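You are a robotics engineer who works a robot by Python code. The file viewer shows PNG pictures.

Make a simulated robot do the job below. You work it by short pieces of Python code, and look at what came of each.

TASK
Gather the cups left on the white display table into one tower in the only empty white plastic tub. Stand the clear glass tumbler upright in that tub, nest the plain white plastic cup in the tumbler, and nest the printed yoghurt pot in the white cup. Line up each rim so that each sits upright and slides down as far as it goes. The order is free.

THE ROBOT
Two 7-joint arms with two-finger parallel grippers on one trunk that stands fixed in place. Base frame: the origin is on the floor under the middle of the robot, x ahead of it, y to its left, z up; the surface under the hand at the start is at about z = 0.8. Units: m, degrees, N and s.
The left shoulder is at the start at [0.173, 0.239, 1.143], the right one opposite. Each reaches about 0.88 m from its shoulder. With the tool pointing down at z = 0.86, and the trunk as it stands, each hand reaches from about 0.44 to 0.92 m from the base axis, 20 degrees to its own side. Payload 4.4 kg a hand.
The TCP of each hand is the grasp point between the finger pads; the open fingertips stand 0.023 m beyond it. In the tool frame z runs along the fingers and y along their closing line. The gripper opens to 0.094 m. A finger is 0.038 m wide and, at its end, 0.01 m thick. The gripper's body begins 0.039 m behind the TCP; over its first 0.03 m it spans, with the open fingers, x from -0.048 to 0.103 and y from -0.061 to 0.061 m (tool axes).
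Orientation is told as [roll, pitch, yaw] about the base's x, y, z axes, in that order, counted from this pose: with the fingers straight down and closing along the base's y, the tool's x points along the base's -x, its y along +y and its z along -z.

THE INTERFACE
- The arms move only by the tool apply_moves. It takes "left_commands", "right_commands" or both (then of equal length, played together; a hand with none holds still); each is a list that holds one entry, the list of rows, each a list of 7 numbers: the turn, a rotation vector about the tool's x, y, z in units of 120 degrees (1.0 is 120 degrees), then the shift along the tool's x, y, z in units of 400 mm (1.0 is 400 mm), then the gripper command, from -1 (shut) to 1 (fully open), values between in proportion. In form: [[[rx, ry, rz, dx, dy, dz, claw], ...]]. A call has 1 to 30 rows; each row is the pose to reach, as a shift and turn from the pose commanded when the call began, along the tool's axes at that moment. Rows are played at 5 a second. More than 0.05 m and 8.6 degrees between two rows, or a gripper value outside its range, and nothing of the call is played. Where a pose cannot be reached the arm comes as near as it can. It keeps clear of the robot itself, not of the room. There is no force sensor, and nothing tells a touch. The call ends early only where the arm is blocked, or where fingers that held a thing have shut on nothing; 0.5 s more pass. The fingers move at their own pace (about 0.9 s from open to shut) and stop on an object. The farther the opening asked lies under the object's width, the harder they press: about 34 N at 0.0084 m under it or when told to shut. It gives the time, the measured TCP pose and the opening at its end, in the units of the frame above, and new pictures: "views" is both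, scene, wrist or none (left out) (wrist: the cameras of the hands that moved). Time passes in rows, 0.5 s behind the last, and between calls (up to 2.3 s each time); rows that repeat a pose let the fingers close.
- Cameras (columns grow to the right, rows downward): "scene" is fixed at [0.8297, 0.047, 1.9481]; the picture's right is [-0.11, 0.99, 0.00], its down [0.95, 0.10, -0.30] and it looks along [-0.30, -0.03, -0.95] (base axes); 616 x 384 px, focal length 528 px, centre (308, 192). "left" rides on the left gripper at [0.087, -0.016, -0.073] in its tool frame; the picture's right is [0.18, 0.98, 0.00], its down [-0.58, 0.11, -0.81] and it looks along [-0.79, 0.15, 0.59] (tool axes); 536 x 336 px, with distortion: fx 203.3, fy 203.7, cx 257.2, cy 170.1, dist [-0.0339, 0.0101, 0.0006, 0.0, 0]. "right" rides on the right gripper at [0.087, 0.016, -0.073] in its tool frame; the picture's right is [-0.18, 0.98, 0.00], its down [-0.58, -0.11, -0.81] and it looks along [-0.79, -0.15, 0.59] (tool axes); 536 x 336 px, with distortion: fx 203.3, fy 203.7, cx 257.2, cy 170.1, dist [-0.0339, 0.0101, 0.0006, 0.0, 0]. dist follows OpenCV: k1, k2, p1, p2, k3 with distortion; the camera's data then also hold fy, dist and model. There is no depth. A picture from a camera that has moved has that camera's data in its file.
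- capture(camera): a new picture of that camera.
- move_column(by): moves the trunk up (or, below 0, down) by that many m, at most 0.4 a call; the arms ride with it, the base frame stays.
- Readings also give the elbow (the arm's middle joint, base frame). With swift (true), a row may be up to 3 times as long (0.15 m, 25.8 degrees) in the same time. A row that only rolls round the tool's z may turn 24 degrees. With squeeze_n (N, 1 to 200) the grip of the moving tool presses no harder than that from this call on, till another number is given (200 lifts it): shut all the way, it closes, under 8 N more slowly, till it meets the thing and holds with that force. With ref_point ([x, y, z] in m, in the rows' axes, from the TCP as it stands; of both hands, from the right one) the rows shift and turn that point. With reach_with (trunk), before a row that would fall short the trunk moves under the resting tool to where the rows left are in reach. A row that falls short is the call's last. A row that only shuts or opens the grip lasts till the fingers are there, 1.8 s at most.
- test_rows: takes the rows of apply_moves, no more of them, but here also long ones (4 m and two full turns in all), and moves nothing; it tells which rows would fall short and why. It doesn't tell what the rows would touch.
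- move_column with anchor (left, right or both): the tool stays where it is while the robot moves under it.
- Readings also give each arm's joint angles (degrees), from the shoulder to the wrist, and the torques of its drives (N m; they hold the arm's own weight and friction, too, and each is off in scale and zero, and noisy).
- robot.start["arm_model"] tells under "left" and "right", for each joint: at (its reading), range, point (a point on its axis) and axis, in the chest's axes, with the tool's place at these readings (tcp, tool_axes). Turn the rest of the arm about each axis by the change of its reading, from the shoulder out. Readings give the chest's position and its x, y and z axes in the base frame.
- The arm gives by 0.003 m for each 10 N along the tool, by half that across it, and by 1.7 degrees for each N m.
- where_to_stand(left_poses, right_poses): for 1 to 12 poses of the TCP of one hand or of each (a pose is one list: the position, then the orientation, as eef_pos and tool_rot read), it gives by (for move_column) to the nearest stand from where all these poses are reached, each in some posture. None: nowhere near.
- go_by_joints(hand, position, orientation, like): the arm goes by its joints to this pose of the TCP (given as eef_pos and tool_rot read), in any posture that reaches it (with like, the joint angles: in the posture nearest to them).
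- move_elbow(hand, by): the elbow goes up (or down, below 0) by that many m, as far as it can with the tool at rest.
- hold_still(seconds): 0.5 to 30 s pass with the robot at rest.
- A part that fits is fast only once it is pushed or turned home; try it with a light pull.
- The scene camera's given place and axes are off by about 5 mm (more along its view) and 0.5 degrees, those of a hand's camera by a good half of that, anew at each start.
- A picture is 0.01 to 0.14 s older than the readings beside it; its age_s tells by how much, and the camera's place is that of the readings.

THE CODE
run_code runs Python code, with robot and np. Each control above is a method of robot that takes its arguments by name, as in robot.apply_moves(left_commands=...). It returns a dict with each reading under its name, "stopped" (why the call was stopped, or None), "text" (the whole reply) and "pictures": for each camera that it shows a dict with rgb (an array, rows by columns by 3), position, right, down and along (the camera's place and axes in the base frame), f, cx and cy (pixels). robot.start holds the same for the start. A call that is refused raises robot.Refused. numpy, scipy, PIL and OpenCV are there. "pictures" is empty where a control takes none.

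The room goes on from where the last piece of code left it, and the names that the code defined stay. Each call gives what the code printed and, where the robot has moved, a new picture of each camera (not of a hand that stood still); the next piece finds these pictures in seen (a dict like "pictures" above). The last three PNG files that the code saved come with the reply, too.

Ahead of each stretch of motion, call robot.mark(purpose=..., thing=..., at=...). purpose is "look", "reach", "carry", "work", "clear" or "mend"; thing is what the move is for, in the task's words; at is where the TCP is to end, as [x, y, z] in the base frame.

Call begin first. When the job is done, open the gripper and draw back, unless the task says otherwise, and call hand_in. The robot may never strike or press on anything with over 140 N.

Request:
begin()

```text
The code runs in /workdir/runs/start0.
t: 0.0
left_eef_pos: [0.592, 0.2052, 1.1164]
left_tool_rot: [0.0, 0.0, 0.0]
left_finger_gap: 0.0938
left_joint angles: [87.3, 64.5, -34.9, 114.9, 97.0, -115.2, 69.9]
left_joint torques: [18.9, 9.05, 8.98, -0.73, 0.31, -0.27, -0.17]
left_elbow: [0.4521, 0.4873, 1.1289]
right_eef_pos: [0.4637, -0.2298, 1.1447]
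right_tool_rot: [0.0, -0.1, -0.2]
right_finger_gap: 0.0939
right_joint angles: [87.0, 79.6, -28.5, 135.2, -64.4, 109.5, -98.2]
right_joint torques: [14.51, 7.32, 6.75, -3.88, -0.04, 0.14, -0.12]
right_elbow: [0.391, -0.5436, 1.1822]
trunk travel left (down, up): [-0.148, 0.24]
chest position: [0.1267, -0.0007, 1.14]
chest axes: [[0.9284, -0.0004, -0.3716], [0.0004, 1.0, 0.0], [0.3716, -0.0002, 0.9284]]
at 0 s; pictures: scene, right, left
```

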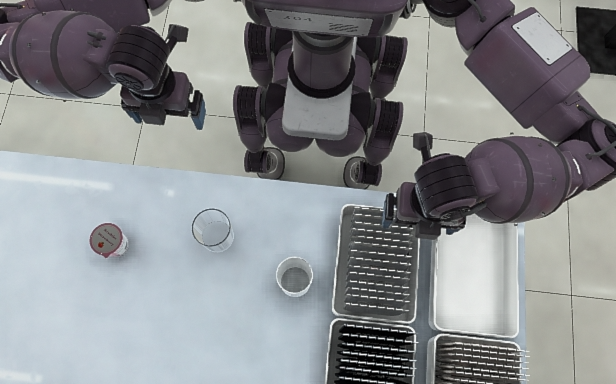

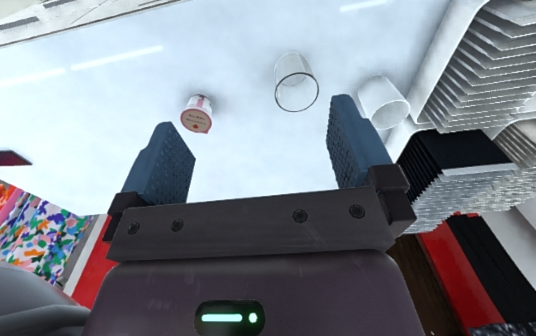

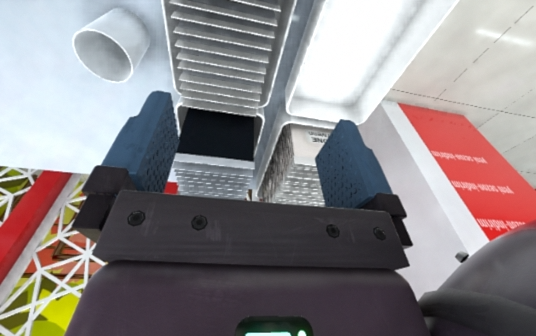

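```python
from PIL import Image
import cv2
S=robot.start
print(S.keys())
for k,v in S['pictures'].items():
    print(k,{a:(b if a!='rgb' else b.shape) for a,b in v.items()})
print(S['arm_model'])
def sv(rgb,name,box=None,s=3):
    im=Image.fromarray(np.asarray(rgb).astype(np.uint8))
    if box: im=im.crop(box)
    im=im.resize((int(im.width*s),int(im.height*s)),Image.BICUBIC); im.save(name)
P=S['pictures']
sv(P['scene']['rgb'],'a.png',(60,170,340,330),5)
sv(P['scene']['rgb'],'b.png',(320,180,560,384),5)
sv(P['right']['rgb'],'c.png',(160,30,440,160),5)
```

```text
dict_keys(['stopped', 'text', 't', 'left_eef_pos', 'left_tool_rot', 'left_finger_gap', 'left_joint angles', 'left_joint torques', 'left_elbow', 'right_eef_pos', 'right_tool_rot', 'right_finger_gap', 'right_joint angles', 'right_joint torques', 'right_elbow', 'trunk travel left (down, up)', 'chest position', 'chest axes', 'pictures', 'arm_model'])
scene {'position': array([0.8297, 0.047 , 1.9481]), 'right': array([-0.1064,  0.9943,  0.    ]), 'down': array([ 0.9477,  0.1014, -0.3026]), 'along': array([-0.3008, -0.0322, -0.9531]), 'f': 527.5, 'cx': 308.0, 'cy': 192.0, 'age_s': 0.056, 'rgb': (384, 616, 3)}
right {'position': array([ 0.3768, -0.2143,  1.2167]), 'right': array([ 0.1848,  0.9828, -0.0013]), 'down': array([ 0.5809, -0.1082,  0.8068]), 'along': array([ 0.7928, -0.1499, -0.5908]), 'f': 203.3, 'cx': 257.2, 'cy': 170.1, 'fy': 203.7, 'dist': array([-0.0339,  0.0101,  0.0006,  0.    ,  0.    ]), 'model': 'radial', 'age_s': 0.045, 'rgb': (336, 536, 3)}
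left {'position': array([0.5048, 0.1887, 1.19  ]), 'right': array([-0.1844,  0.9829,  0.0021]), 'down': array([0.5838, 0.1078, 0.8048]), 'along': array([ 0.7907,  0.1496, -0.5937]), 'f': 203.3, 'cx': 257.2, 'cy': 170.1, 'fy': 203.7, 'dist': array([-0.0339,  0.0101,  0.0006,  0.    ,  0.    ]), 'model': 'radial', 'age_s': 0.053, 'rgb': (336, 536, 3)}
{'left': {'at': [87.27, 64.51, -34.87, 114.89, 97.04, -115.17, 69.9], 'range': [[-66.0, 170.0], [-23.0, 147.0], [-147.0, 147.0], [2.0, 144.0], [-164.0, 164.0], [-115.0, 115.0], [-172.0, 172.0]], 'point': [[0.02, 0.1708, 0.0], [0.0418, 0.2386, 0.0199], [0.1179, 0.3186, 0.0408], [0.3099, 0.4859, 0.1103], [0.35, 0.4043, 0.1807], [0.3808, 0.2046, 0.3007], [0.4012, 0.2046, 0.2497]], 'axis': [[0.0, -0.9553, -0.2955], [0.0476, -0.2952, 0.9543], [-0.6771, -0.7119, -0.1865], [0.5753, -0.3541, -0.7373], [-0.1313, 0.8498, -0.5105], [-0.8718, -0.3442, -0.3487], [-0.3714, 0.0, 0.9285]], 'slides': [False, False, False, False, False, False, False], 'tcp': [0.441, 0.2046, 0.1503], 'tool_axes': [[-0.9285, -0.0006, -0.3714], [-0.0006, 1.0, -0.0002], [0.3714, 0.0, -0.9285]]}, 'right': {'at': [86.96, 79.58, -28.48, 135.2, -64.43, 109.52, -98.22], 'range': [[-66.0, 170.0], [-23.0, 147.0], [-147.0, 147.0], [2.0, 144.0], [-164.0, 164.0], [-115.0, 115.0], [-172.0, 172.0]], 'point': [[0.02, -0.1708, 0.0], [0.0418, -0.2387, 0.0198], [0.0938, -0.3346, 0.0465], [0.2299, -0.5437, 0.1328], [0.251, -0.4491, 0.195], [0.2514, -0.2299, 0.2797], [0.2718, -0.2299, 0.2286]], 'axis': [[0.0, -0.9553, 0.2955], [-0.0531, -0.2951, -0.954], [0.4627, -0.8539, 0.2384], [-0.7526, -0.2362, 0.6147], [0.0018, 0.9327, 0.3606], [-0.9189, 0.1438, -0.3674], [0.3713, 0.0, -0.9285]], 'slides': [False, False, False, False, False, False, False], 'tcp': [0.3116, -0.2299, 0.1293], 'tool_axes':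 [[-0.9285, 0.0009, -0.3713], [0.0008, 1.0, 0.0004], [0.3713, 0.0, -0.9285]]}}
at 0 s; pictures: a.png, b.png, c.png
```

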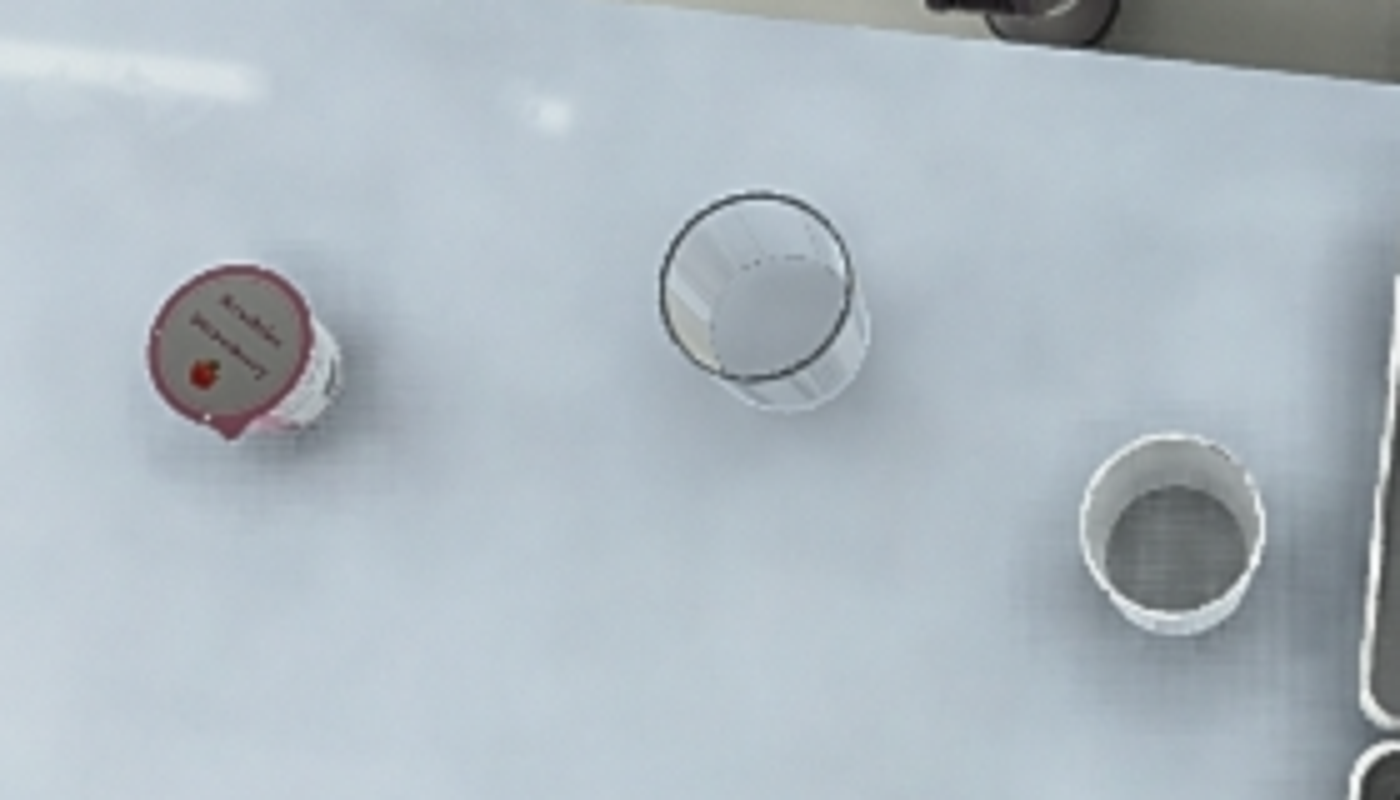

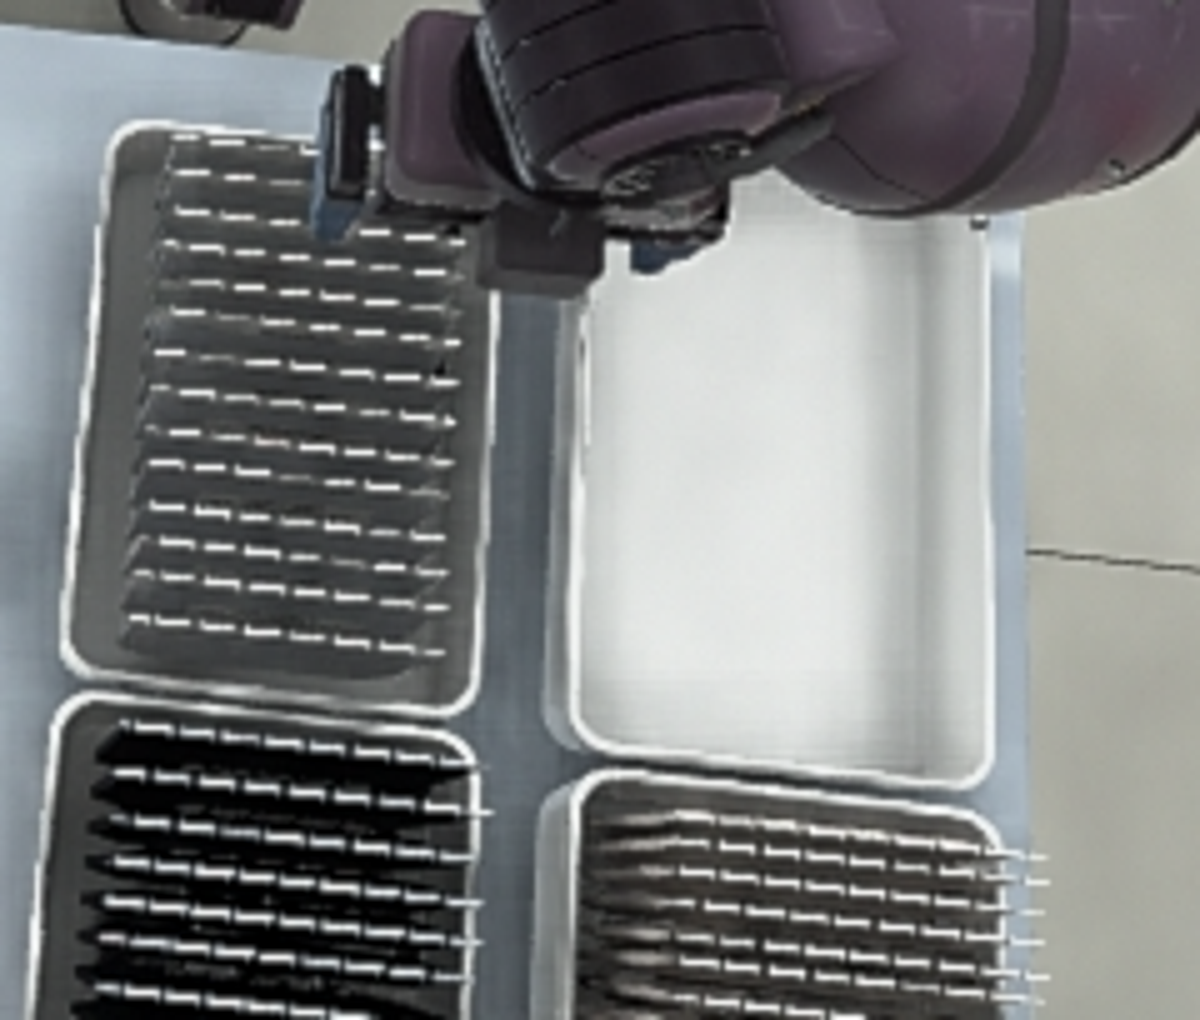

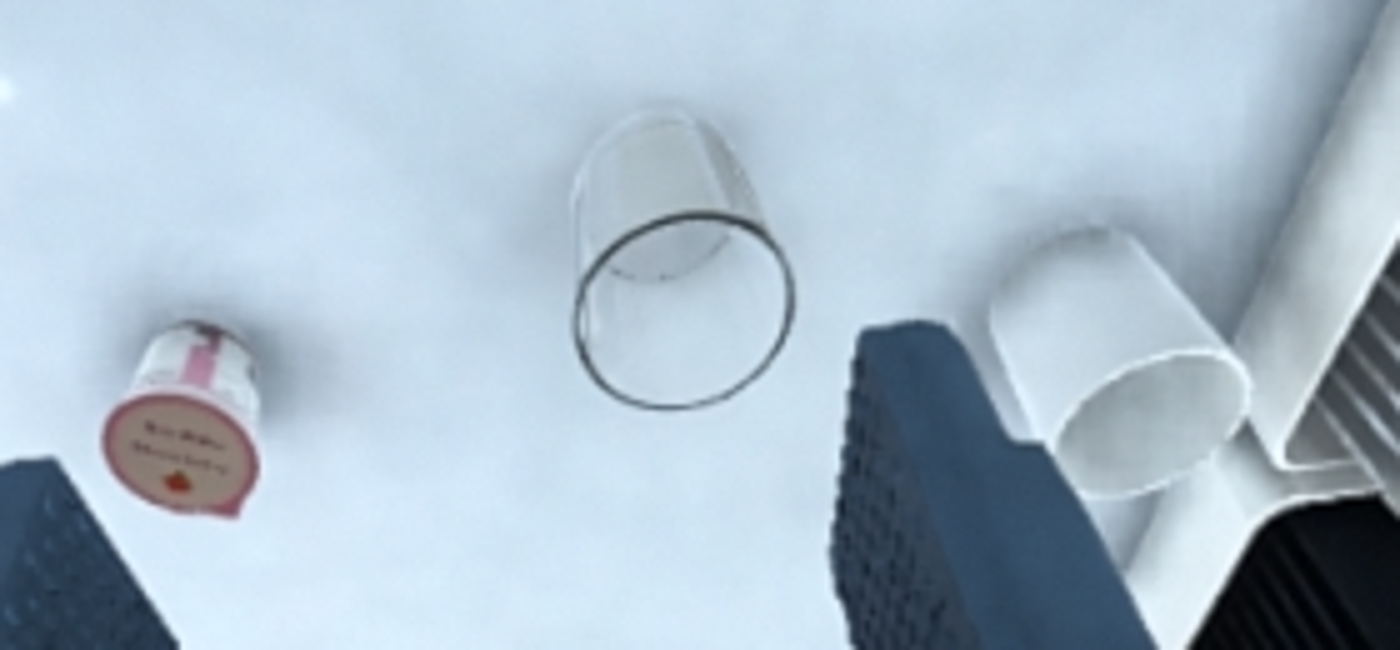

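```python
from scipy.optimize import least_squares
from scipy.spatial.transform import Rotation as Rot
from scipy.ndimage import map_coordinates
def proj(c,X):
    X=np.atleast_2d(X)-c['position']
    x=X@c['right'];y=X@c['down'];z=X@c['along']
    x=x/z;y=y/z
    if 'dist' in c:
        k1,k2,p1,p2,k3=c['dist'];r2=x*x+y*y;g=1+k1*r2+k2*r2**2+k3*r2**3
        x,y=x*g+2*p1*x*y+p2*(r2+2*x*x),y*g+p1*(r2+2*y*y)+2*p2*x*y
    return np.c_[c['cx']+c['f']*x,c['cy']+c.get('fy',c['f'])*y]
def ray(c,uv):
    uv=np.atleast_2d(np.array(uv,float))
    if 'dist' in c:
        K=np.array([[c['f'],0,c['cx']],[0,c['fy'],c['cy']],[0,0,1]])
        n=cv2.undistortPointsIter(uv.reshape(-1,1,2),K,np.array(c['dist']),None,None,(3,100,1e-9)).reshape(-1,2)
    else: n=(uv-[c['cx'],c['cy']])/c['f']
    d=n[:,:1]*c['right']+n[:,1:]*c['down']+c['along']
    return d/np.linalg.norm(d,axis=1,keepdims=True)
def onz(c,uv,z):
    d=ray(c,uv);t=(z-c['position'][2])/d[:,2]
    return c['position']+d*t[:,None]
def tri(obs):
    A=np.zeros((3,3));b=np.zeros(3)
    for c,uv in obs:
        d=ray(c,uv)[0];M=np.eye(3)-np.outer(d,d);A+=M;b+=M@c['position']
    X=np.linalg.solve(A,b)
    return X,[np.round(proj(c,X)[0]-uv,1) for c,uv in obs]
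def un(pts,box,s): return (np.array(pts,float)+.5)/s-.5+np.array(box[:2])
def fitc(obs,x0):
    def f(p):
        r=[]
        for c,uv in obs:
            X=onz(c,uv,p[2]);d=np.linalg.norm(X-c['position'],axis=1)
            r+=list((np.linalg.norm(X[:,:2]-p[:2],axis=1)-p[3])/d*c['f'])
        return r
    o=least_squares(f,x0);return o.x.round(4),np.round(o.fun,1)
sc,rc,lc=P['scene'],P['right'],P['left']
A=(60,170);C=(160,30)
g_s=un([(760,193),(660,292),(750,381),(853,283),(690,222),(828,222),(822,352),(684,352)],A,5)
g_r=un([(705,215),(793,298),(670,408),(576,320),(615,248),(770,240),(750,380),(600,384)],C,5)
print('glass',fitc([(sc,g_s),(rc,g_r)],[.6,-.17,.92,.04]))
w_s=un([(1172,433),(1082,525),(1172,615),(1264,525),(1107,461),(1239,461),(1237,588),(1108,590)],A,5)
w_r=un([(1200,352),(1249,395),(1110,497),(1056,455),(1110,381),(1200,468)],C,5)
print('white',fitc([(sc,w_s),(rc,w_r)],[.66,0,.9,.04]))
y_s=un([(238,264),(148,350),(314,340),(175,290),(290,285),(170,405),(285,398)],A,5)
y_r=un([(165,393),(101,440),(260,468),(190,513),(125,488),(230,413)],C,5)
print('yog',fitc([(sc,y_s),(rc,y_r)],[.66,-.38,.9,.04]))
sv(lc['rgb'],'a.png',(50,0,200,110),8)
sv(lc['rgb'],'b.png',(150,0,470,200),4)
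```

```text
glass (array([ 0.5943, -0.1822,  0.8951,  0.0389]), array([ 0.9, -1.4, -0. ,  2.1, -0.5,  1.7,  1.3, -1.3, -1. , -2. ,  0.4,
        1.1,  0.2, -1.7, -0.8,  1.4]))
white (array([ 0.6732, -0.    ,  0.8959,  0.036 ]), array([ 0.8, -1.1, -0.5,  1.4, -0.1,  1.5,  0.6, -1. , -1.7, -3. ,  1.3,
        1.7,  0.3, -0.4]))
yog (array([ 0.636 , -0.3968,  0.8751,  0.0338]), array([ 0. , -0.2,  0.6,  0.1, -0.1, -0.1,  0.3, -0.4,  0.1, -0.5, -0.4,
        0.4,  0. ]))
at 0 s; pictures: a.png, b.png
```

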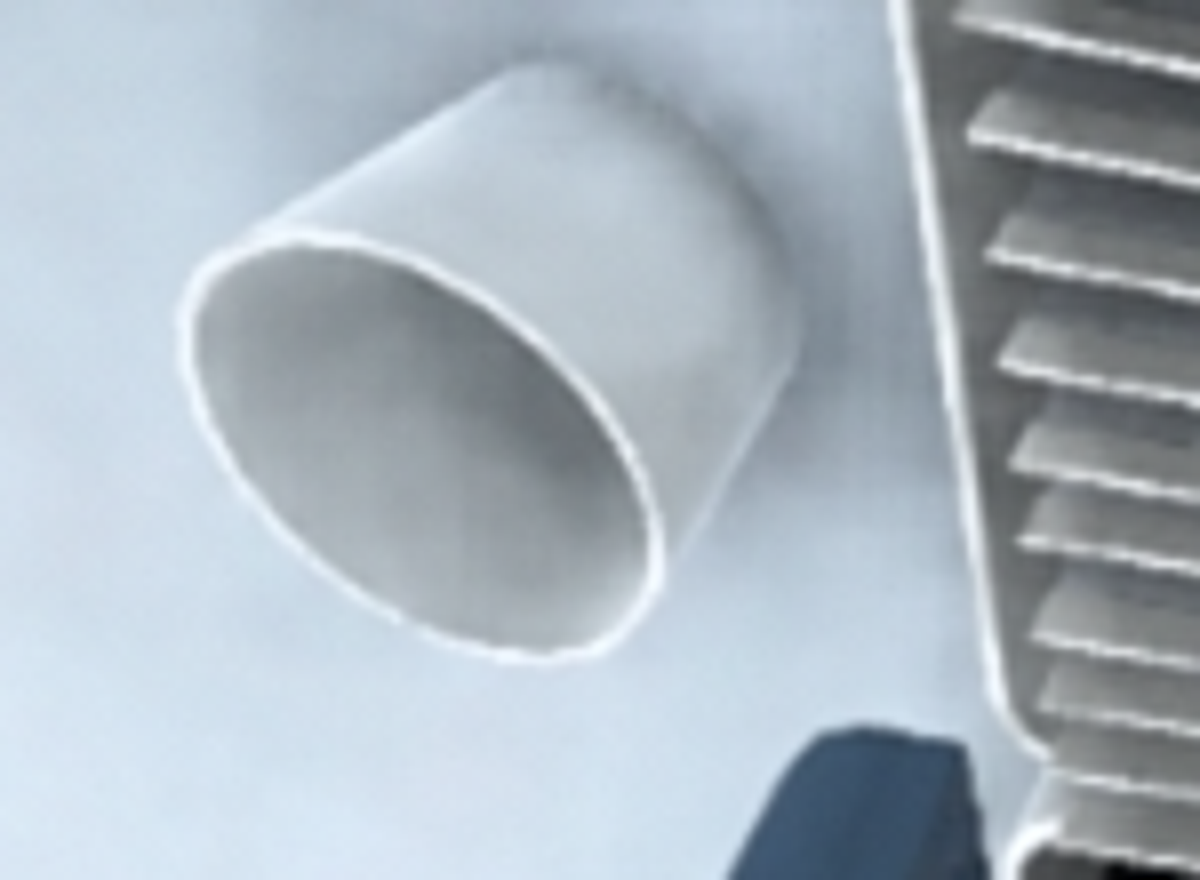

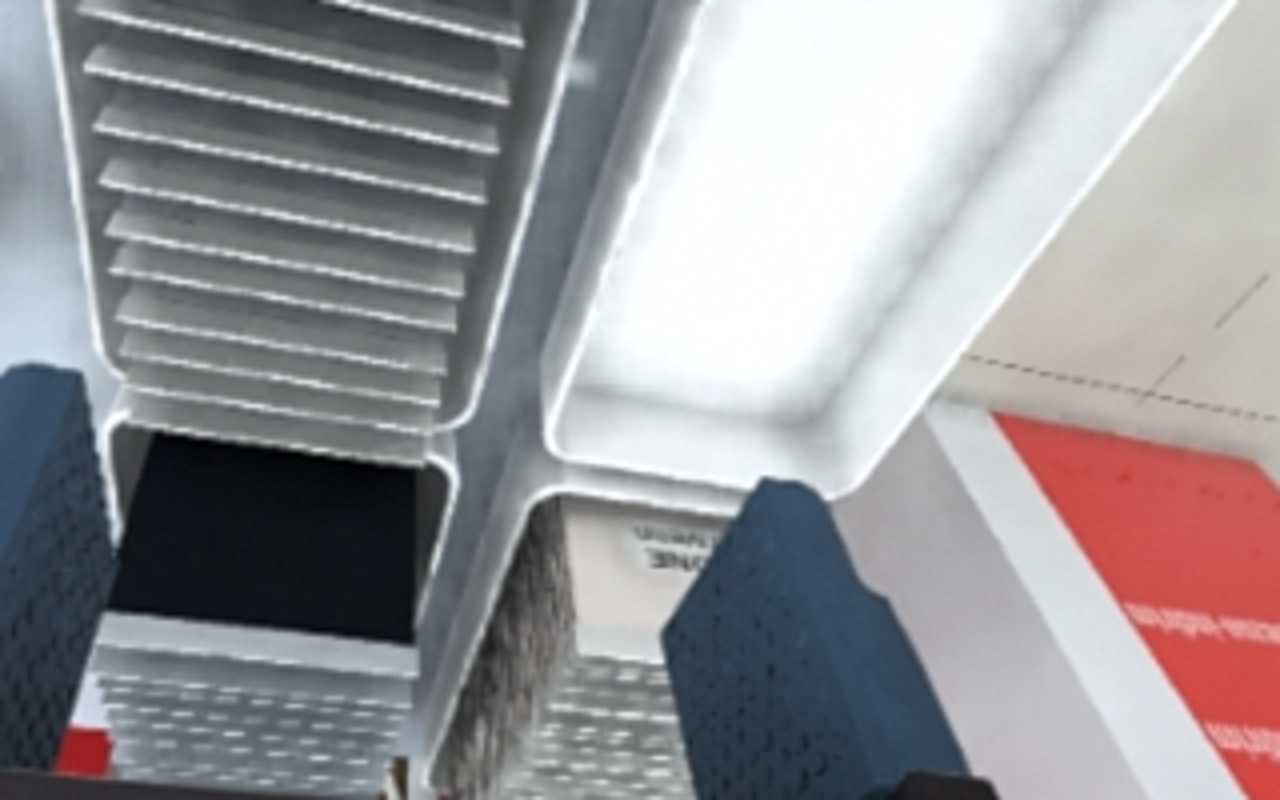

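```python
L=(50,0)
w_l=un([(310,235),(185,330),(657,560),(545,658),(230,470),(390,615),(480,300),(610,420),(210,270),(625,628)],L,8)
print('white s+l',fitc([(sc,w_s),(lc,w_l)],[.66,0,.9,.04]))
print('white r+l',fitc([(rc,w_r),(lc,w_l)],[.66,0,.9,.04]))
print('white all',fitc([(sc,w_s),(rc,w_r),(lc,w_l)],[.66,0,.9,.04]))
def fitz(c,uv,z):
    X=onz(c,uv,z)[:,:2]
    o=least_squares(lambda p:np.linalg.norm(X-p[:2],axis=1)-p[2],[*X.mean(0),.03]);return o.x.round(4),np.abs(o.fun).max().round(4)
for z in (.88,.89,.90,.91):
    print(z,'w',fitz(sc,w_s,z),fitz(rc,w_r,z),fitz(lc,w_l,z))
for z in (.88,.89,.90,.91):
    print(z,'g',fitz(sc,g_s,z),fitz(rc,g_r,z))
B=(320,180);LB=(150,0)
print('tub far right corner',tri([(sc,un([(588,742)],B,5)[0]),(lc,un([(553,452)],LB,4)[0])]))
print('tub far left corner',tri([(sc,un([(982,778)],B,5)[0]),(lc,un([(848,492)],LB,4)[0])]))
print('tub2 far left corner',tri([(sc,un([(468,706)],B,5)[0]),(lc,un([(464,422)],LB,4)[0])]))
print('tub2 far right corner',tri([(sc,un([(75,668)],B,5)[0]),(lc,un([(107,367)],LB,4)[0])]))
print('card last left',tri([(sc,un([(443,654)],B,5)[0]),(lc,un([(425,466)],LB,4)[0])]))
print('card 2ndlast left',tri([(sc,un([(448,608)],B,5)[0]),(lc,un([(432,433)],LB,4)[0])]))
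print('card far tub',tri([(sc,un([(675,817)],B,5)[0]),(lc,un([(580,655)],LB,4)[0])]))
print(onz(sc,un([(588,742),(982,778),(585,300),(990,225),(120,128),(495,300)],B,5),.88))
```

```text
white s+l (array([0.6723, 0.0025, 0.8992, 0.0359]), array([ 0.3,  0.1,  0. ,  0.2,  0.3,  0.2,  0.1,  0.3, -0.2, -0.2, -0. ,
       -0.2, -0. , -0. , -0.4,  0.2, -0.3, -0.3]))
white r+l (array([ 0.677 , -0.0019,  0.8928,  0.0362]), array([-1.1, -1.3,  0.7,  0. , -0.6,  0.5,  0.6,  0.1,  0.2, -0.4,  0. ,
       -0.3,  0.4,  0.7,  0.3, -0.3]))
white all (array([6.738e-01, 2.000e-04, 8.959e-01, 3.600e-02]), array([ 1.1, -1. , -0.8,  1.3,  0.1,  1.6,  0.3, -1.1, -1.5, -3. ,  1.1,
        1.7,  0.5, -0.5, -0.3, -0.3,  0.3,  0.2,  0.1,  0.3, -0.4,  0.3,
       -0.4,  0.1]))
0.88 w (array([0.6692, 0.0016, 0.0369]), np.float64(0.0003)) (array([0.6912, 0.0057, 0.037 ]), np.float64(0.0012)) (array([ 0.6835, -0.0097,  0.0379]), np.float64(0.0006))
0.89 w (array([0.6707, 0.002 , 0.0366]), np.float64(0.0003)) (array([ 0.6818, -0.0009,  0.0359]), np.float64(0.0012)) (array([ 0.6777, -0.0033,  0.0367]), np.float64(0.0006))
0.9 w (array([0.6723, 0.0024, 0.0362]), np.float64(0.0003)) (array([ 0.6725, -0.0074,  0.0348]), np.float64(0.0011)) (array([0.6719, 0.0031, 0.0355]), np.float64(0.0005))
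0.91 w (array([0.6738, 0.0029, 0.0359]), np.float64(0.0003)) (array([ 0.6632, -0.0139,  0.0337]), np.float64(0.0011)) (array([0.6662, 0.0095, 0.0343]), np.float64(0.0005))
0.88 g (array([ 0.5896, -0.182 ,  0.0401]), np.float64(0.0004)) (array([ 0.6055, -0.1838,  0.0401]), np.float64(0.0003))
0.89 g (array([ 0.5919, -0.1798,  0.0397]), np.float64(0.0004)) (array([ 0.5987, -0.1847,  0.0389]), np.float64(0.0003))
0.9 g (array([ 0.5941, -0.1777,  0.0393]), np.float64(0.0004)) (array([ 0.5919, -0.1856,  0.0377]), np.float64(0.0003))
0.91 g (array([ 0.5964, -0.1756,  0.0389]), np.float64(0.0004)) (array([ 0.5851, -0.1865,  0.0365]), np.float64(0.0003))
tub far right corner (array([0.74292509, 0.29624097, 0.86265637]), [array([-0.4,  0.1]), array([0.4, 0.1])])
tub far left corner (array([0.73951756, 0.45465575, 0.86084357]), [array([ 0.4, -0.1]), array([-0.4, -0. ])])
tub2 far left corner (array([0.73393037, 0.24867741, 0.86273824]), [array([-0.,  0.]), array([ 0., -0.])])
tub2 far right corner (array([0.73473364, 0.0881169 , 0.86346925]), [array([-1.3, -0.7]), array([1.6, 0.8])])
card last left (array([0.72030482, 0.22784344, 0.91677848]), [array([-0.2,  0. ]), array([0.2, 0. ])])
card 2ndlast left (array([0.70287622, 0.22809688, 0.91791034]), [array([-0.5, -0. ]), array([0.6, 0.2])])
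card far tub (array([0.77352289, 0.30673018, 0.96398002]), [array([ 0.7, -0. ]), array([-0.6, -0.1])])
[[0.74421553 0.29299345 0.88      ]
 [0.74150366 0.44668603 0.88      ]
 [0.5669016  0.28597224 0.88      ]
 [0.51699821 0.45272781 0.88      ]
 [0.513646   0.08862772 0.88      ]
 [0.57085707 0.2490087  0.88      ]]
at 0 s; pictures: none, as the robot has not moved
```

```python
wb_l=un([(545,62),(620,85),(690,135),(750,205),(790,280),(798,340)],L,8)
wb_r=un([(1095,226),(1050,240),(1010,275),(992,315)],C,5)
wb_s=un([(1172,635),(1135,623),(1210,623)],A,5)
wi_s=un([(1176,486),(1106,556),(1247,556),(1126,506),(1226,506)],A,5)
gb_s=un([(790,412),(870,330),(848,386),(740,395)],A,5)
gi_s=un([(790,257),(745,266),(710,330),(822,263),(720,292)],A,5)
gb_r=un([(660,108),(610,135),(575,185),(700,118)],C,5)
gi_r=un([(625,275),(660,279),(690,270),(725,240),(612,268)],C,5)
yb_r=un([(200,319),(165,328),(235,335)],C,5)
yb_s=un([(343,375),(325,412),(295,430)],A,5)
def rad(c,uv,z,ctr): return (np.linalg.norm(onz(c,uv,z)[:,:2]-ctr,axis=1)*1000).round(1)
for z in (.79,.80,.81,.82):
    print(z)
    print(' wl',rad(lc,wb_l,z,fitz(lc,w_l,.897)[0][:2]),' wr',rad(rc,wb_r,z,fitz(rc,w_r,.897)[0][:2]),' ws',rad(sc,wb_s,z,fitz(sc,w_s,.897)[0][:2]),rad(sc,wi_s,z,fitz(sc,w_s,.897)[0][:2]))
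    print(' gs',rad(sc,gb_s,z,fitz(sc,g_s,.895)[0][:2]),rad(sc,gi_s,z,fitz(sc,g_s,.895)[0][:2]),' gr',rad(rc,gb_r,z,fitz(rc,g_r,.895)[0][:2]),rad(rc,gi_r,z,fitz(rc,g_r,.895)[0][:2]))
    print(' y',rad(rc,yb_r,z,fitz(rc,y_r,.875)[0][:2]),rad(sc,yb_s,z,fitz(sc,y_s,.875)[0][:2]))
# averaged pictures
def avg(cam,n=8):
    ps=[robot.capture(camera=cam)['pictures'][cam] for i in range(n)]
    c=dict(ps[-1]);c['rgb']=np.mean([p['rgb'].astype(float) for p in ps],0)
    print(cam,np.std([p['rgb'].astype(float) for p in ps],0).mean());return c
sc2=avg('scene',4);rc2=avg('right',4);lc2=avg('left',4)
sv(rc2['rgb'],'a.png',(170,85,225,140),18)
sv(rc2['rgb'],'b.png',(260,42,335,120),13)
sv(sc2['rgb'],'c.png',(80,195,245,270),9)
```

```text
0.79
 wl [31.6 27.1 23.6 22.9 26.4 30.2]  wr [25.5 22.2 23.5 30.4]  ws [32.1 32.8 30.2] [32.9 31.9 29.9 33.5 31.6]
 gs [31.8 32.8 30.9 34.2] [39.7 43.4 39.9 37.7 42.8]  gr [26.5 25.6 33.2 27.5] [46.3 48.4 48.2 45.2 44.4]
 y [11.8 22.9 10.9] [19.3 17.3 20.1]
0.8
 wl [33.2 31.  29.1 28.4 30.1 31.5]  wr [30.5 30.  29.9 31.8]  ws [33.2 33.5 31.3] [31.2 31.3 29.8 32.1 30.5]
 gs [33.7 33.9 33.4 34.4] [36.9 40.2 37.6 35.7 39.8]  gr [30.9 29.5 33.7 30.3] [40.7 42.1 42.  39.9 39.3]
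 y [17.6 22.5 16.2] [22.3 21.2 22.3]
0.81
 wl [35.8 35.5 34.7 34.  34.4 34. ]  wr [36.7 38.  37.  35.3]  ws [34.3 34.3 32.4] [29.5 30.8 29.8 30.7 29.4]
 gs [35.7 35.2 35.9 34.8] [34.2 37.  35.4 33.8 36.8]  gr [35.4 33.5 35.  33.6] [35.3 35.9 35.8 34.8 34.5]
 y [24.1 24.5 22.7] [25.7 25.2 25. ]
0.82
 wl [39.1 40.3 40.3 39.6 39.1 37.3]  wr [43.5 46.  44.4 40.3]  ws [35.4 35.1 33.5] [27.8 30.4 29.8 29.3 28.3]
 gs [37.8 36.7 38.5 35.4] [31.6 33.8 33.3 32.2 33.8]  gr [39.8 37.7 36.9 37.2] [30.1 29.7 29.6 30.1 30.2]
 y [31.  28.5 29.5] [29.2 29.2 28. ]
scene 0.6018285402141983
right 4.297551531334532
left 2.9490035816671245
at 0 s; pictures: a.png, b.png, c.png
```

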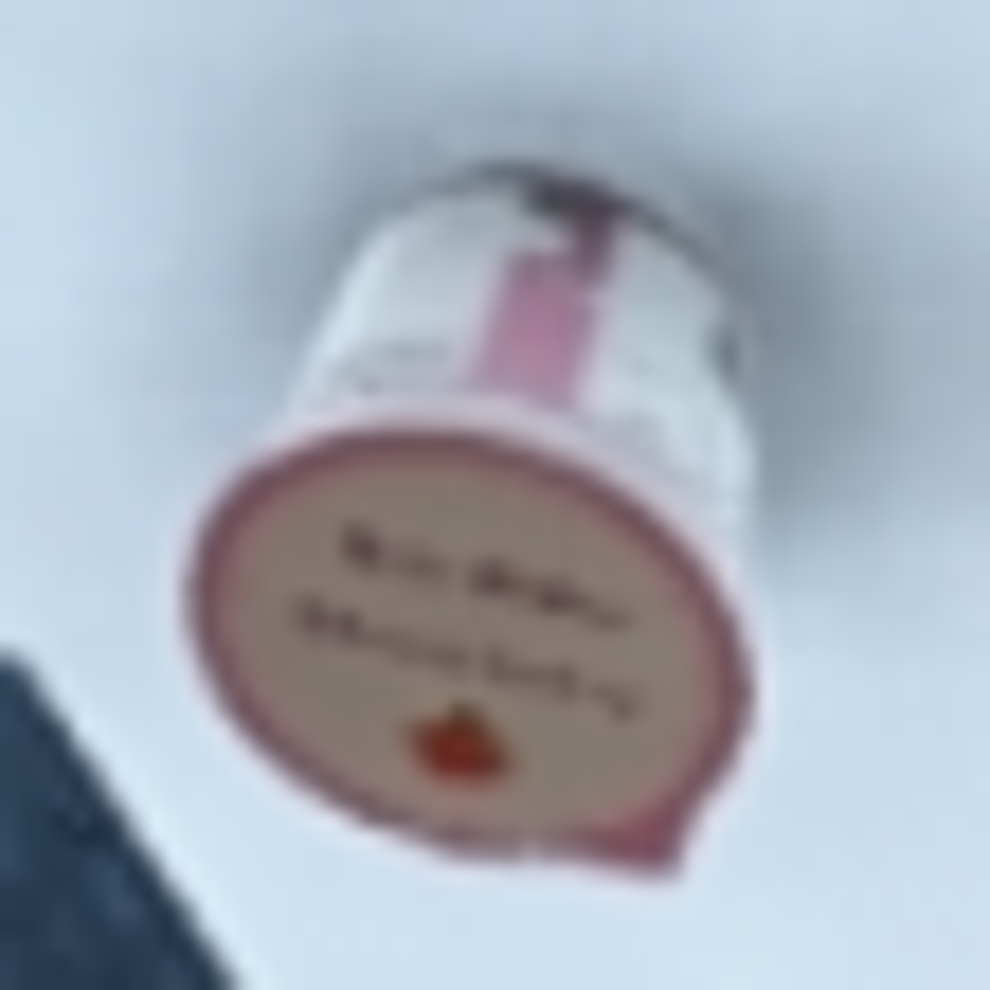

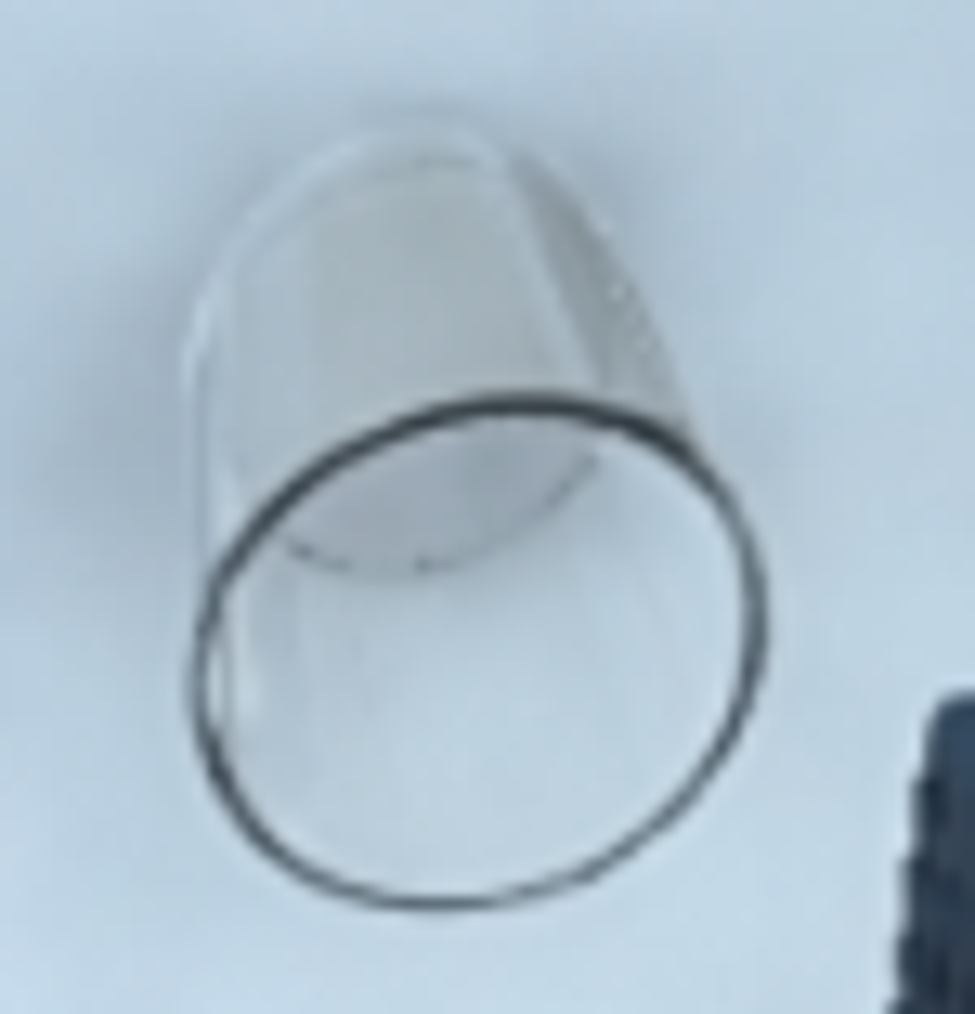

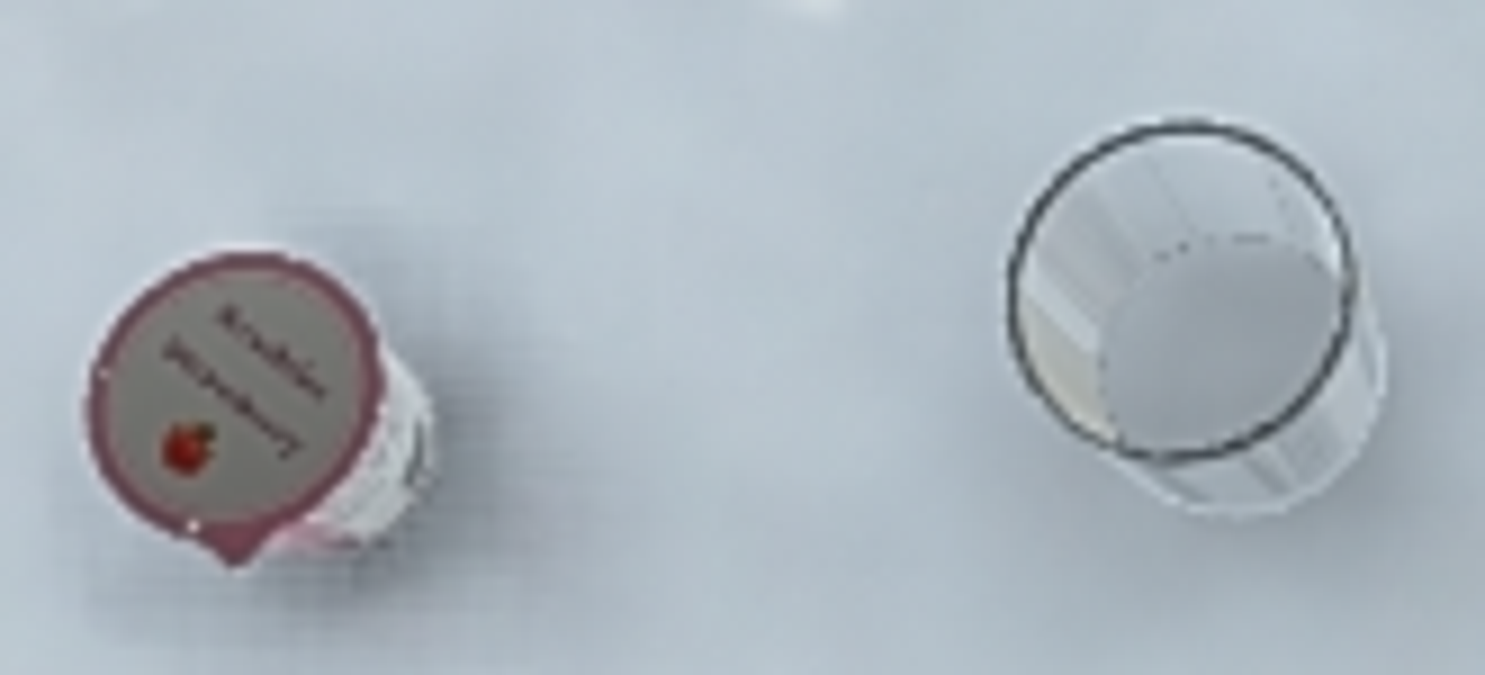

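```python
from PIL import ImageDraw
from scipy.spatial.transform import Slerp
R0=np.diag([-1.,1,-1])
def RM(rpy): return Rot.from_euler('xyz',rpy,degrees=True).as_matrix()@R0
cmd={h:[np.array(S[h+'_eef_pos'],float),RM(S[h+'_tool_rot']),1.0] for h in('left','right')}
def G(w): return float(np.clip(w/0.094*2-1,-1,1))
def curve(pts,blend):
    pts=[np.array(p,float) for p in pts];out=[pts[0]]
    for i in range(1,len(pts)-1):
        a,b,c=pts[i-1:i+2];la=np.linalg.norm(b-a);lb=np.linalg.norm(c-b)
        bl=blend[i-1] if hasattr(blend,'__len__') else blend
        b1,b2=bl if hasattr(bl,'__len__') else (bl,bl)
        p=b+(a-b)/la*min(b1,la*(1 if i==1 else .5));q=b+(c-b)/lb*min(b2,lb*(1 if i==len(pts)-2 else .5))
        for t in np.linspace(0,1,25): out.append((1-t)**2*p+2*t*(1-t)*b+t*t*q)
    out.append(pts[-1]);out=np.array(out)
    s=np.r_[0,np.cumsum(np.linalg.norm(np.diff(out,axis=0),axis=1))]
    return out,s
def prof(n,a=.3):
    t=np.linspace(0,1,2001);v=np.minimum(1,np.minimum(t/a,(1-t)/a));v=v*v*(3-2*v)*.5+v*.5
    s=np.cumsum(v);s/=s[-1];return np.interp(np.arange(1,n+1)/n,t,s)
def plan(h,pts,n,rpy=None,g=None,blend=.03,a=.3):
    p0,Ra,g0=cmd[h];Rb=Ra if rpy is None else RM(rpy);g=g0 if g is None else g
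    c,s=curve([p0]+list(pts),blend);u=prof(n,a)
    rv=Rot.from_matrix(Ra.T@Rb).as_rotvec(degrees=True);rows=[]
    for k in u:
        p=np.array([np.interp(k*s[-1],s,c[:,j]) for j in range(3)])
        rows.append([float(x) for x in (*(rv*k/120),*(Ra.T@(p-p0)/.4),np.clip(g0+(g-g0)*k,-1,1))])
    return rows,[np.array(pts[-1],float),Rb,g]
def show(r,hs):
    print('t',r['t'],'stopped',r['stopped'])
    for h in hs: print(h,r[h+'_eef_pos'],r[h+'_tool_rot'],'gap',r[h+'_finger_gap'],'\n  q',r[h+'_joint angles'],'tau',r[h+'_joint torques'],'elbow',r[h+'_elbow'])
def play(plans,**kw):
    r=robot.apply_moves(**{h+'_commands':[p[0]] for h,p in plans.items()},**kw)
    for h,p in plans.items():
        cmd[h]=p[1] if not r['stopped'] else [np.array(r[h+'_eef_pos']),RM(r[h+'_tool_rot']),p[1][2]]
    show(r,plans);return r
def grip(h,g,**kw):
    return play({h:([[0,0,0,0,0,0,g]],[cmd[h][0],cmd[h][1],g])},**kw)
def circ(x,y,z,r,n=90):
    t=np.linspace(0,2*np.pi,n);return np.c_[x+r*np.cos(t),y+r*np.sin(t),np.full(n,z)]
def ov(c,curves,name,box=None,s=3):
    im=Image.fromarray(np.asarray(c['rgb']).astype(np.uint8));box=box or (0,0,im.width,im.height)
    im=im.crop(box);im=im.resize((int(im.width*s),int(im.height*s)),Image.BICUBIC);d=ImageDraw.Draw(im)
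    for X,col in curves:
        uv=(proj(c,X)-box[:2]+.5)*s-.5
        for u,v in uv: d.ellipse([u-1,v-1,u+1,v+1],fill=col)
    im.save(name)
def seg(pts,n=15): return np.vstack([np.linspace(pts[i],pts[i+1],n) for i in range(len(pts)-1)])
p,R,_=cmd['right']
cur=[(p+seg(np.array([[.019,s*.047,-.039],[.019,s*.047,.023],[-.019,s*.047,.023],[-.019,s*.047,-.039]]))@R.T,'red') for s in(-1,1)]
cur+=[(p+seg(np.array([[0,s*.047,-.039],[0,s*.047,.023]]))@R.T,'yellow') for s in(-1,1)]
ov(rc2,cur,'a.png',(100,70,420,230),4.5)
print(robot.where_to_stand(right_poses=[[.673,0,.91,0,0,0],[.673,0,1.03,0,0,0],[.594,-.182,1.03,0,0,0],[.594,-.182,.92,0,0,0],[.636,-.397,.89,0,0,0]])['text'])
print(robot.where_to_stand(left_poses=[[.594,-.182,.88,0,0,0],[.594,-.182,1.04,0,0,0],[.63,.2,1.04,0,0,0],[.63,.375,1.04,0,0,0],[.63,.375,.88,0,0,0]])['text'])
pl=plan('right',[[.673,-.001,1.0],[.673,-.001,.955]],12,[0,0,0],blend=[(.12,.045)])
print(robot.test_rows(right_commands=[pl[0]])['text'])
print(np.linalg.norm(np.diff(np.array(pl[0])[:,3:6],axis=0),axis=1)*.4)
```

```text
by: 0.0
by: 0.0
every row is in reach
[0.01772887 0.03256206 0.04299601 0.04443013 0.04443013 0.04442995
 0.04441459 0.04290441 0.03231546 0.01752679 0.00452738]
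at 0 s; pictures: scene, a.png
```

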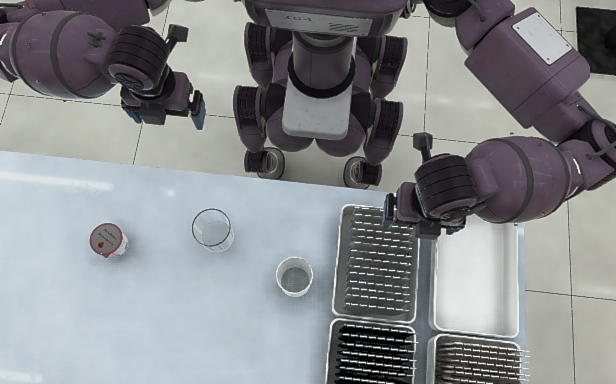

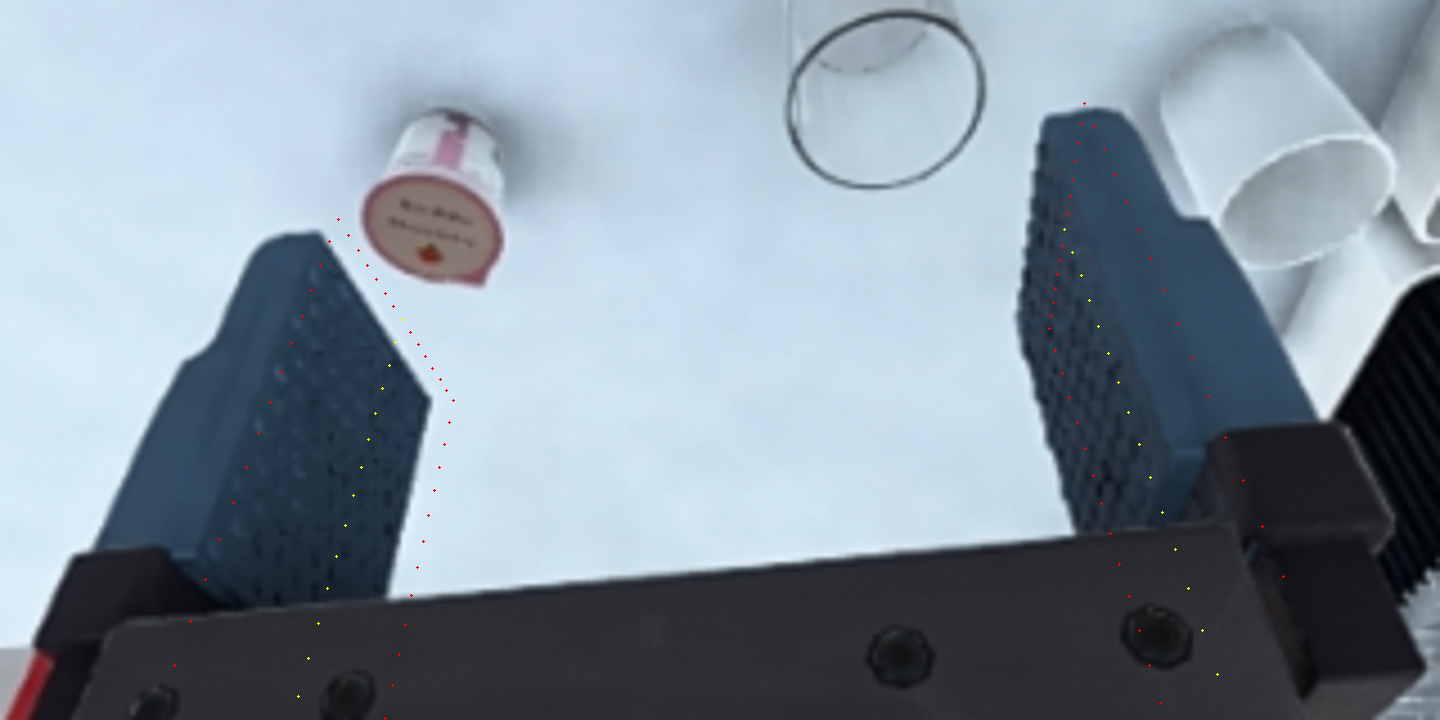

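```python
p,R,_=cmd['left']
cur=[(p+seg(np.array([[.019,s*.047,-.039],[.019,s*.047,.023],[-.019,s*.047,.023],[-.019,s*.047,-.039]]))@R.T,'red') for s in(-1,1)]
l3=dict(lc2);l3['rgb']=255*(lc2['rgb']/255)**.7
ov(l3,cur,'a.png',(90,70,410,230),4.5)
```

```text
at 0 s; pictures: a.png
```

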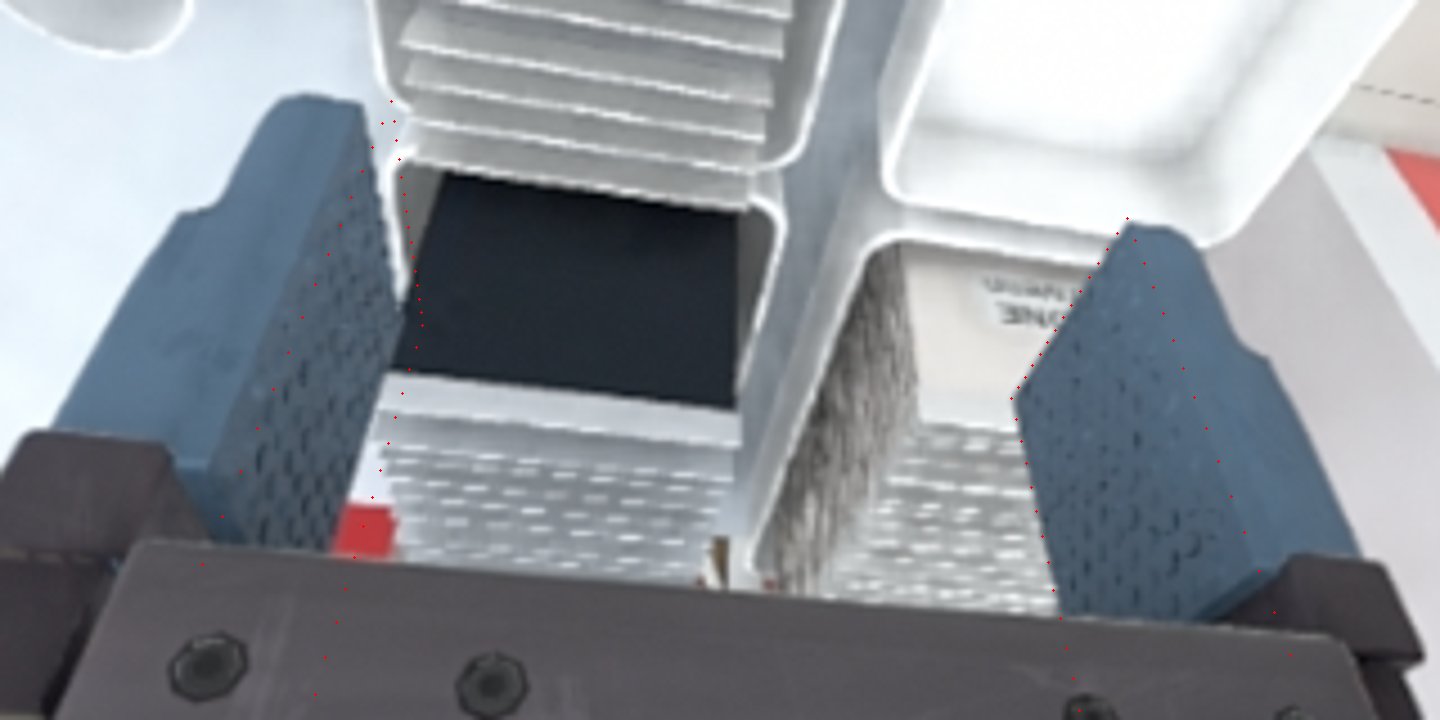

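```python
def corr(c,d):
    M=np.c_[c['right'],c['down'],c['along']];U,_,Vt=np.linalg.svd(M);M=U@Vt
    M2=M@Rot.from_rotvec(d[3:],degrees=True).as_matrix();o=dict(c)
    o['position']=c['position']+M@(np.array(d[:3])/1000);o['right'],o['down'],o['along']=M2.T;return o
FING=[('right',rc,cmd['right'][0].copy(),cmd['right'][1].copy(),un([(320,231),(432,402),(1045,116),(1018,320)],(100,70),4.5)),
      ('left',lc,cmd['left'][0].copy(),cmd['left'][1].copy(),un([(361,103),(400,316),(1130,222),(1016,402)],(90,70),4.5))]
FC=np.array([[.019,-.047,.023],[-.019,-.047,.023],[.019,.047,.023],[-.019,.047,.023]])
OBS=[('g','scene',sc,g_s,.5),('g','right',rc,g_r,.5),('w','scene',sc,w_s,.5),('w','right',rc,w_r,.8),('w','left',lc,w_l,.5),('y','scene',sc,y_s,.5),('y','right',rc,y_r,.5)]
PTS=[[('scene',sc,un([a],B,5)[0]),('left',lc,un([b],LB,4)[0])] for a,b in [((588,742),(553,452)),((982,778),(848,492)),((468,706),(464,422)),((443,654),(425,466)),((448,608),(432,433))]]
CI={'g':[.594,-.18,.895,.039],'w':[.673,0,.897,.036],'y':[.636,-.397,.875,.034]}
CAL={k:np.zeros(6) for k in('scene','right','left')}
def cres(c,uv,p):
    X=onz(c,uv,p[2]);v=X[:,:2]-p[:2];v/=np.linalg.norm(v,axis=1,keepdims=True)
    Y=np.c_[p[:2]+v*p[3],np.full(len(v),p[2])];a=proj(c,Y);b=proj(c,Y+1e-4*np.c_[-v[:,1],v[:,0],0*v[:,0]])
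    t=b-a;t/=np.linalg.norm(t,axis=1,keepdims=True);e=uv-a
    return e[:,0]*t[:,1]-e[:,1]*t[:,0]
def BA(verbose=True):
    ks=list(CI);cs=list(CAL)
    def f(x,pr=False):
        cal={k:x[6*i:6*i+6] for i,k in enumerate(cs)};ci={k:x[18+4*i:22+4*i]/1000 for i,k in enumerate(ks)}
        r=list(cal['scene']/[5,5,9,.5,.5,.5])+list(cal['right']/[3,3,3,.3,.3,.3])+list(cal['left']/[3,3,3,.3,.3,.3])
        for h,c,p,R,uv in FING:
            e=(proj(corr(c,cal[h]),p+FC@R.T)-uv).ravel();r+=list(e/1.0)
            if pr: print('fing',h,e.round(1))
        for k,h,c,uv,s in OBS:
            e=cres(corr(c,cal[h]),uv,ci[k]);r+=list(e/s*min(1,np.sqrt(10/len(e))))
            if pr: print(k,h,len(e),'rms',np.sqrt(np.mean(e**2)).round(2),'mean',e.mean().round(2))
        for ob in PTS:
            o=[(corr(c,cal[h]),uv) for h,c,uv in ob];X=tri(o)[0]
            for c,uv in o: r+=list((proj(c,X)[0]-uv)/1.0)
        return np.array(r)
    x0=np.r_[np.concatenate([CAL[k] for k in cs]),np.concatenate([np.array(CI[k])*1000 for k in ks])]
    o=least_squares(f,x0);sd=np.sqrt(np.diag(np.linalg.inv(o.jac.T@o.jac)));f(o.x,verbose)
    for i,k in enumerate(cs): CAL[k]=o.x[6*i:6*i+6];print(k,CAL[k].round(2))
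    for i,k in enumerate(ks): CI[k]=o.x[18+4*i:22+4*i]/1000;print(k,CI[k].round(4),'sd mm',sd[18+4*i:22+4*i].round(1))
np.set_printoptions(suppress=True,linewidth=160)
BA()
```

```text
fing right [-0.1 -1.1  0.9  0.2 -0.2 -0.9 -0.1  2.4]
fing left [ 0.6 -1.6  0.6  2.4 -0.  -0.8 -1.3  0.2]
g scene 8 rms 0.11 mean -0.06
g right 8 rms 0.12 mean 0.05
w scene 8 rms 0.18 mean -0.16
w right 6 rms 0.39 mean 0.17
w left 10 rms 0.21 mean 0.03
y scene 7 rms 0.19 mean 0.06
y right 6 rms 0.22 mean -0.09
scene [-0.87  1.08  3.53 -0.27 -0.01 -0.33]
right [ 3.16  0.17 -2.87  0.1   0.2   0.17]
left [ 1.74 -1.48  4.17 -0.24 -0.09 -0.18]
g [ 0.5989 -0.1791  0.8887  0.0394] sd mm [1.4 1.2 2.  0.3]
w [0.6772 0.0028 0.8948 0.0359] sd mm [1.5 1.1 1.9 0.2]
y [ 0.6426 -0.3981  0.8644  0.0343] sd mm [2.  2.2 3.  0.4]
at 0 s; pictures: none, as the robot has not moved
```

```python
robot.mark(purpose="reach",thing="plain white plastic cup",at=[.677,.003,.908])
r=play({'right':plan('right',[[.677,.003,1.0],[.677,.003,.945]],13,[0,0,0],blend=[(.12,.05)])},views='both')
H1=avg('right',5);sv(H1['rgb'],'a.png',(100,0,420,230),4.5)
ov(corr(H1,CAL['right']),[(circ(*CI['w']),'red'),(circ(*CI['w'][:2],.803,.031),'blue')],'b.png',(100,0,420,230),4.5)
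```

```text
t 3.1 stopped None
right [0.6762, 0.003, 0.9437] [0.0, -0.1, -0.2] gap 0.0939 
  q [98.6, 37.6, -68.3, 89.2, -97.2, 91.6, -108.0] tau [25.7, 5.54, 10.1, 0.92, -0.15, 0.07, -0.04] elbow [0.5394, -0.315, 1.1029]
right 2.0777368113813015
at 3 s; pictures: scene, right, a.png, b.png
```

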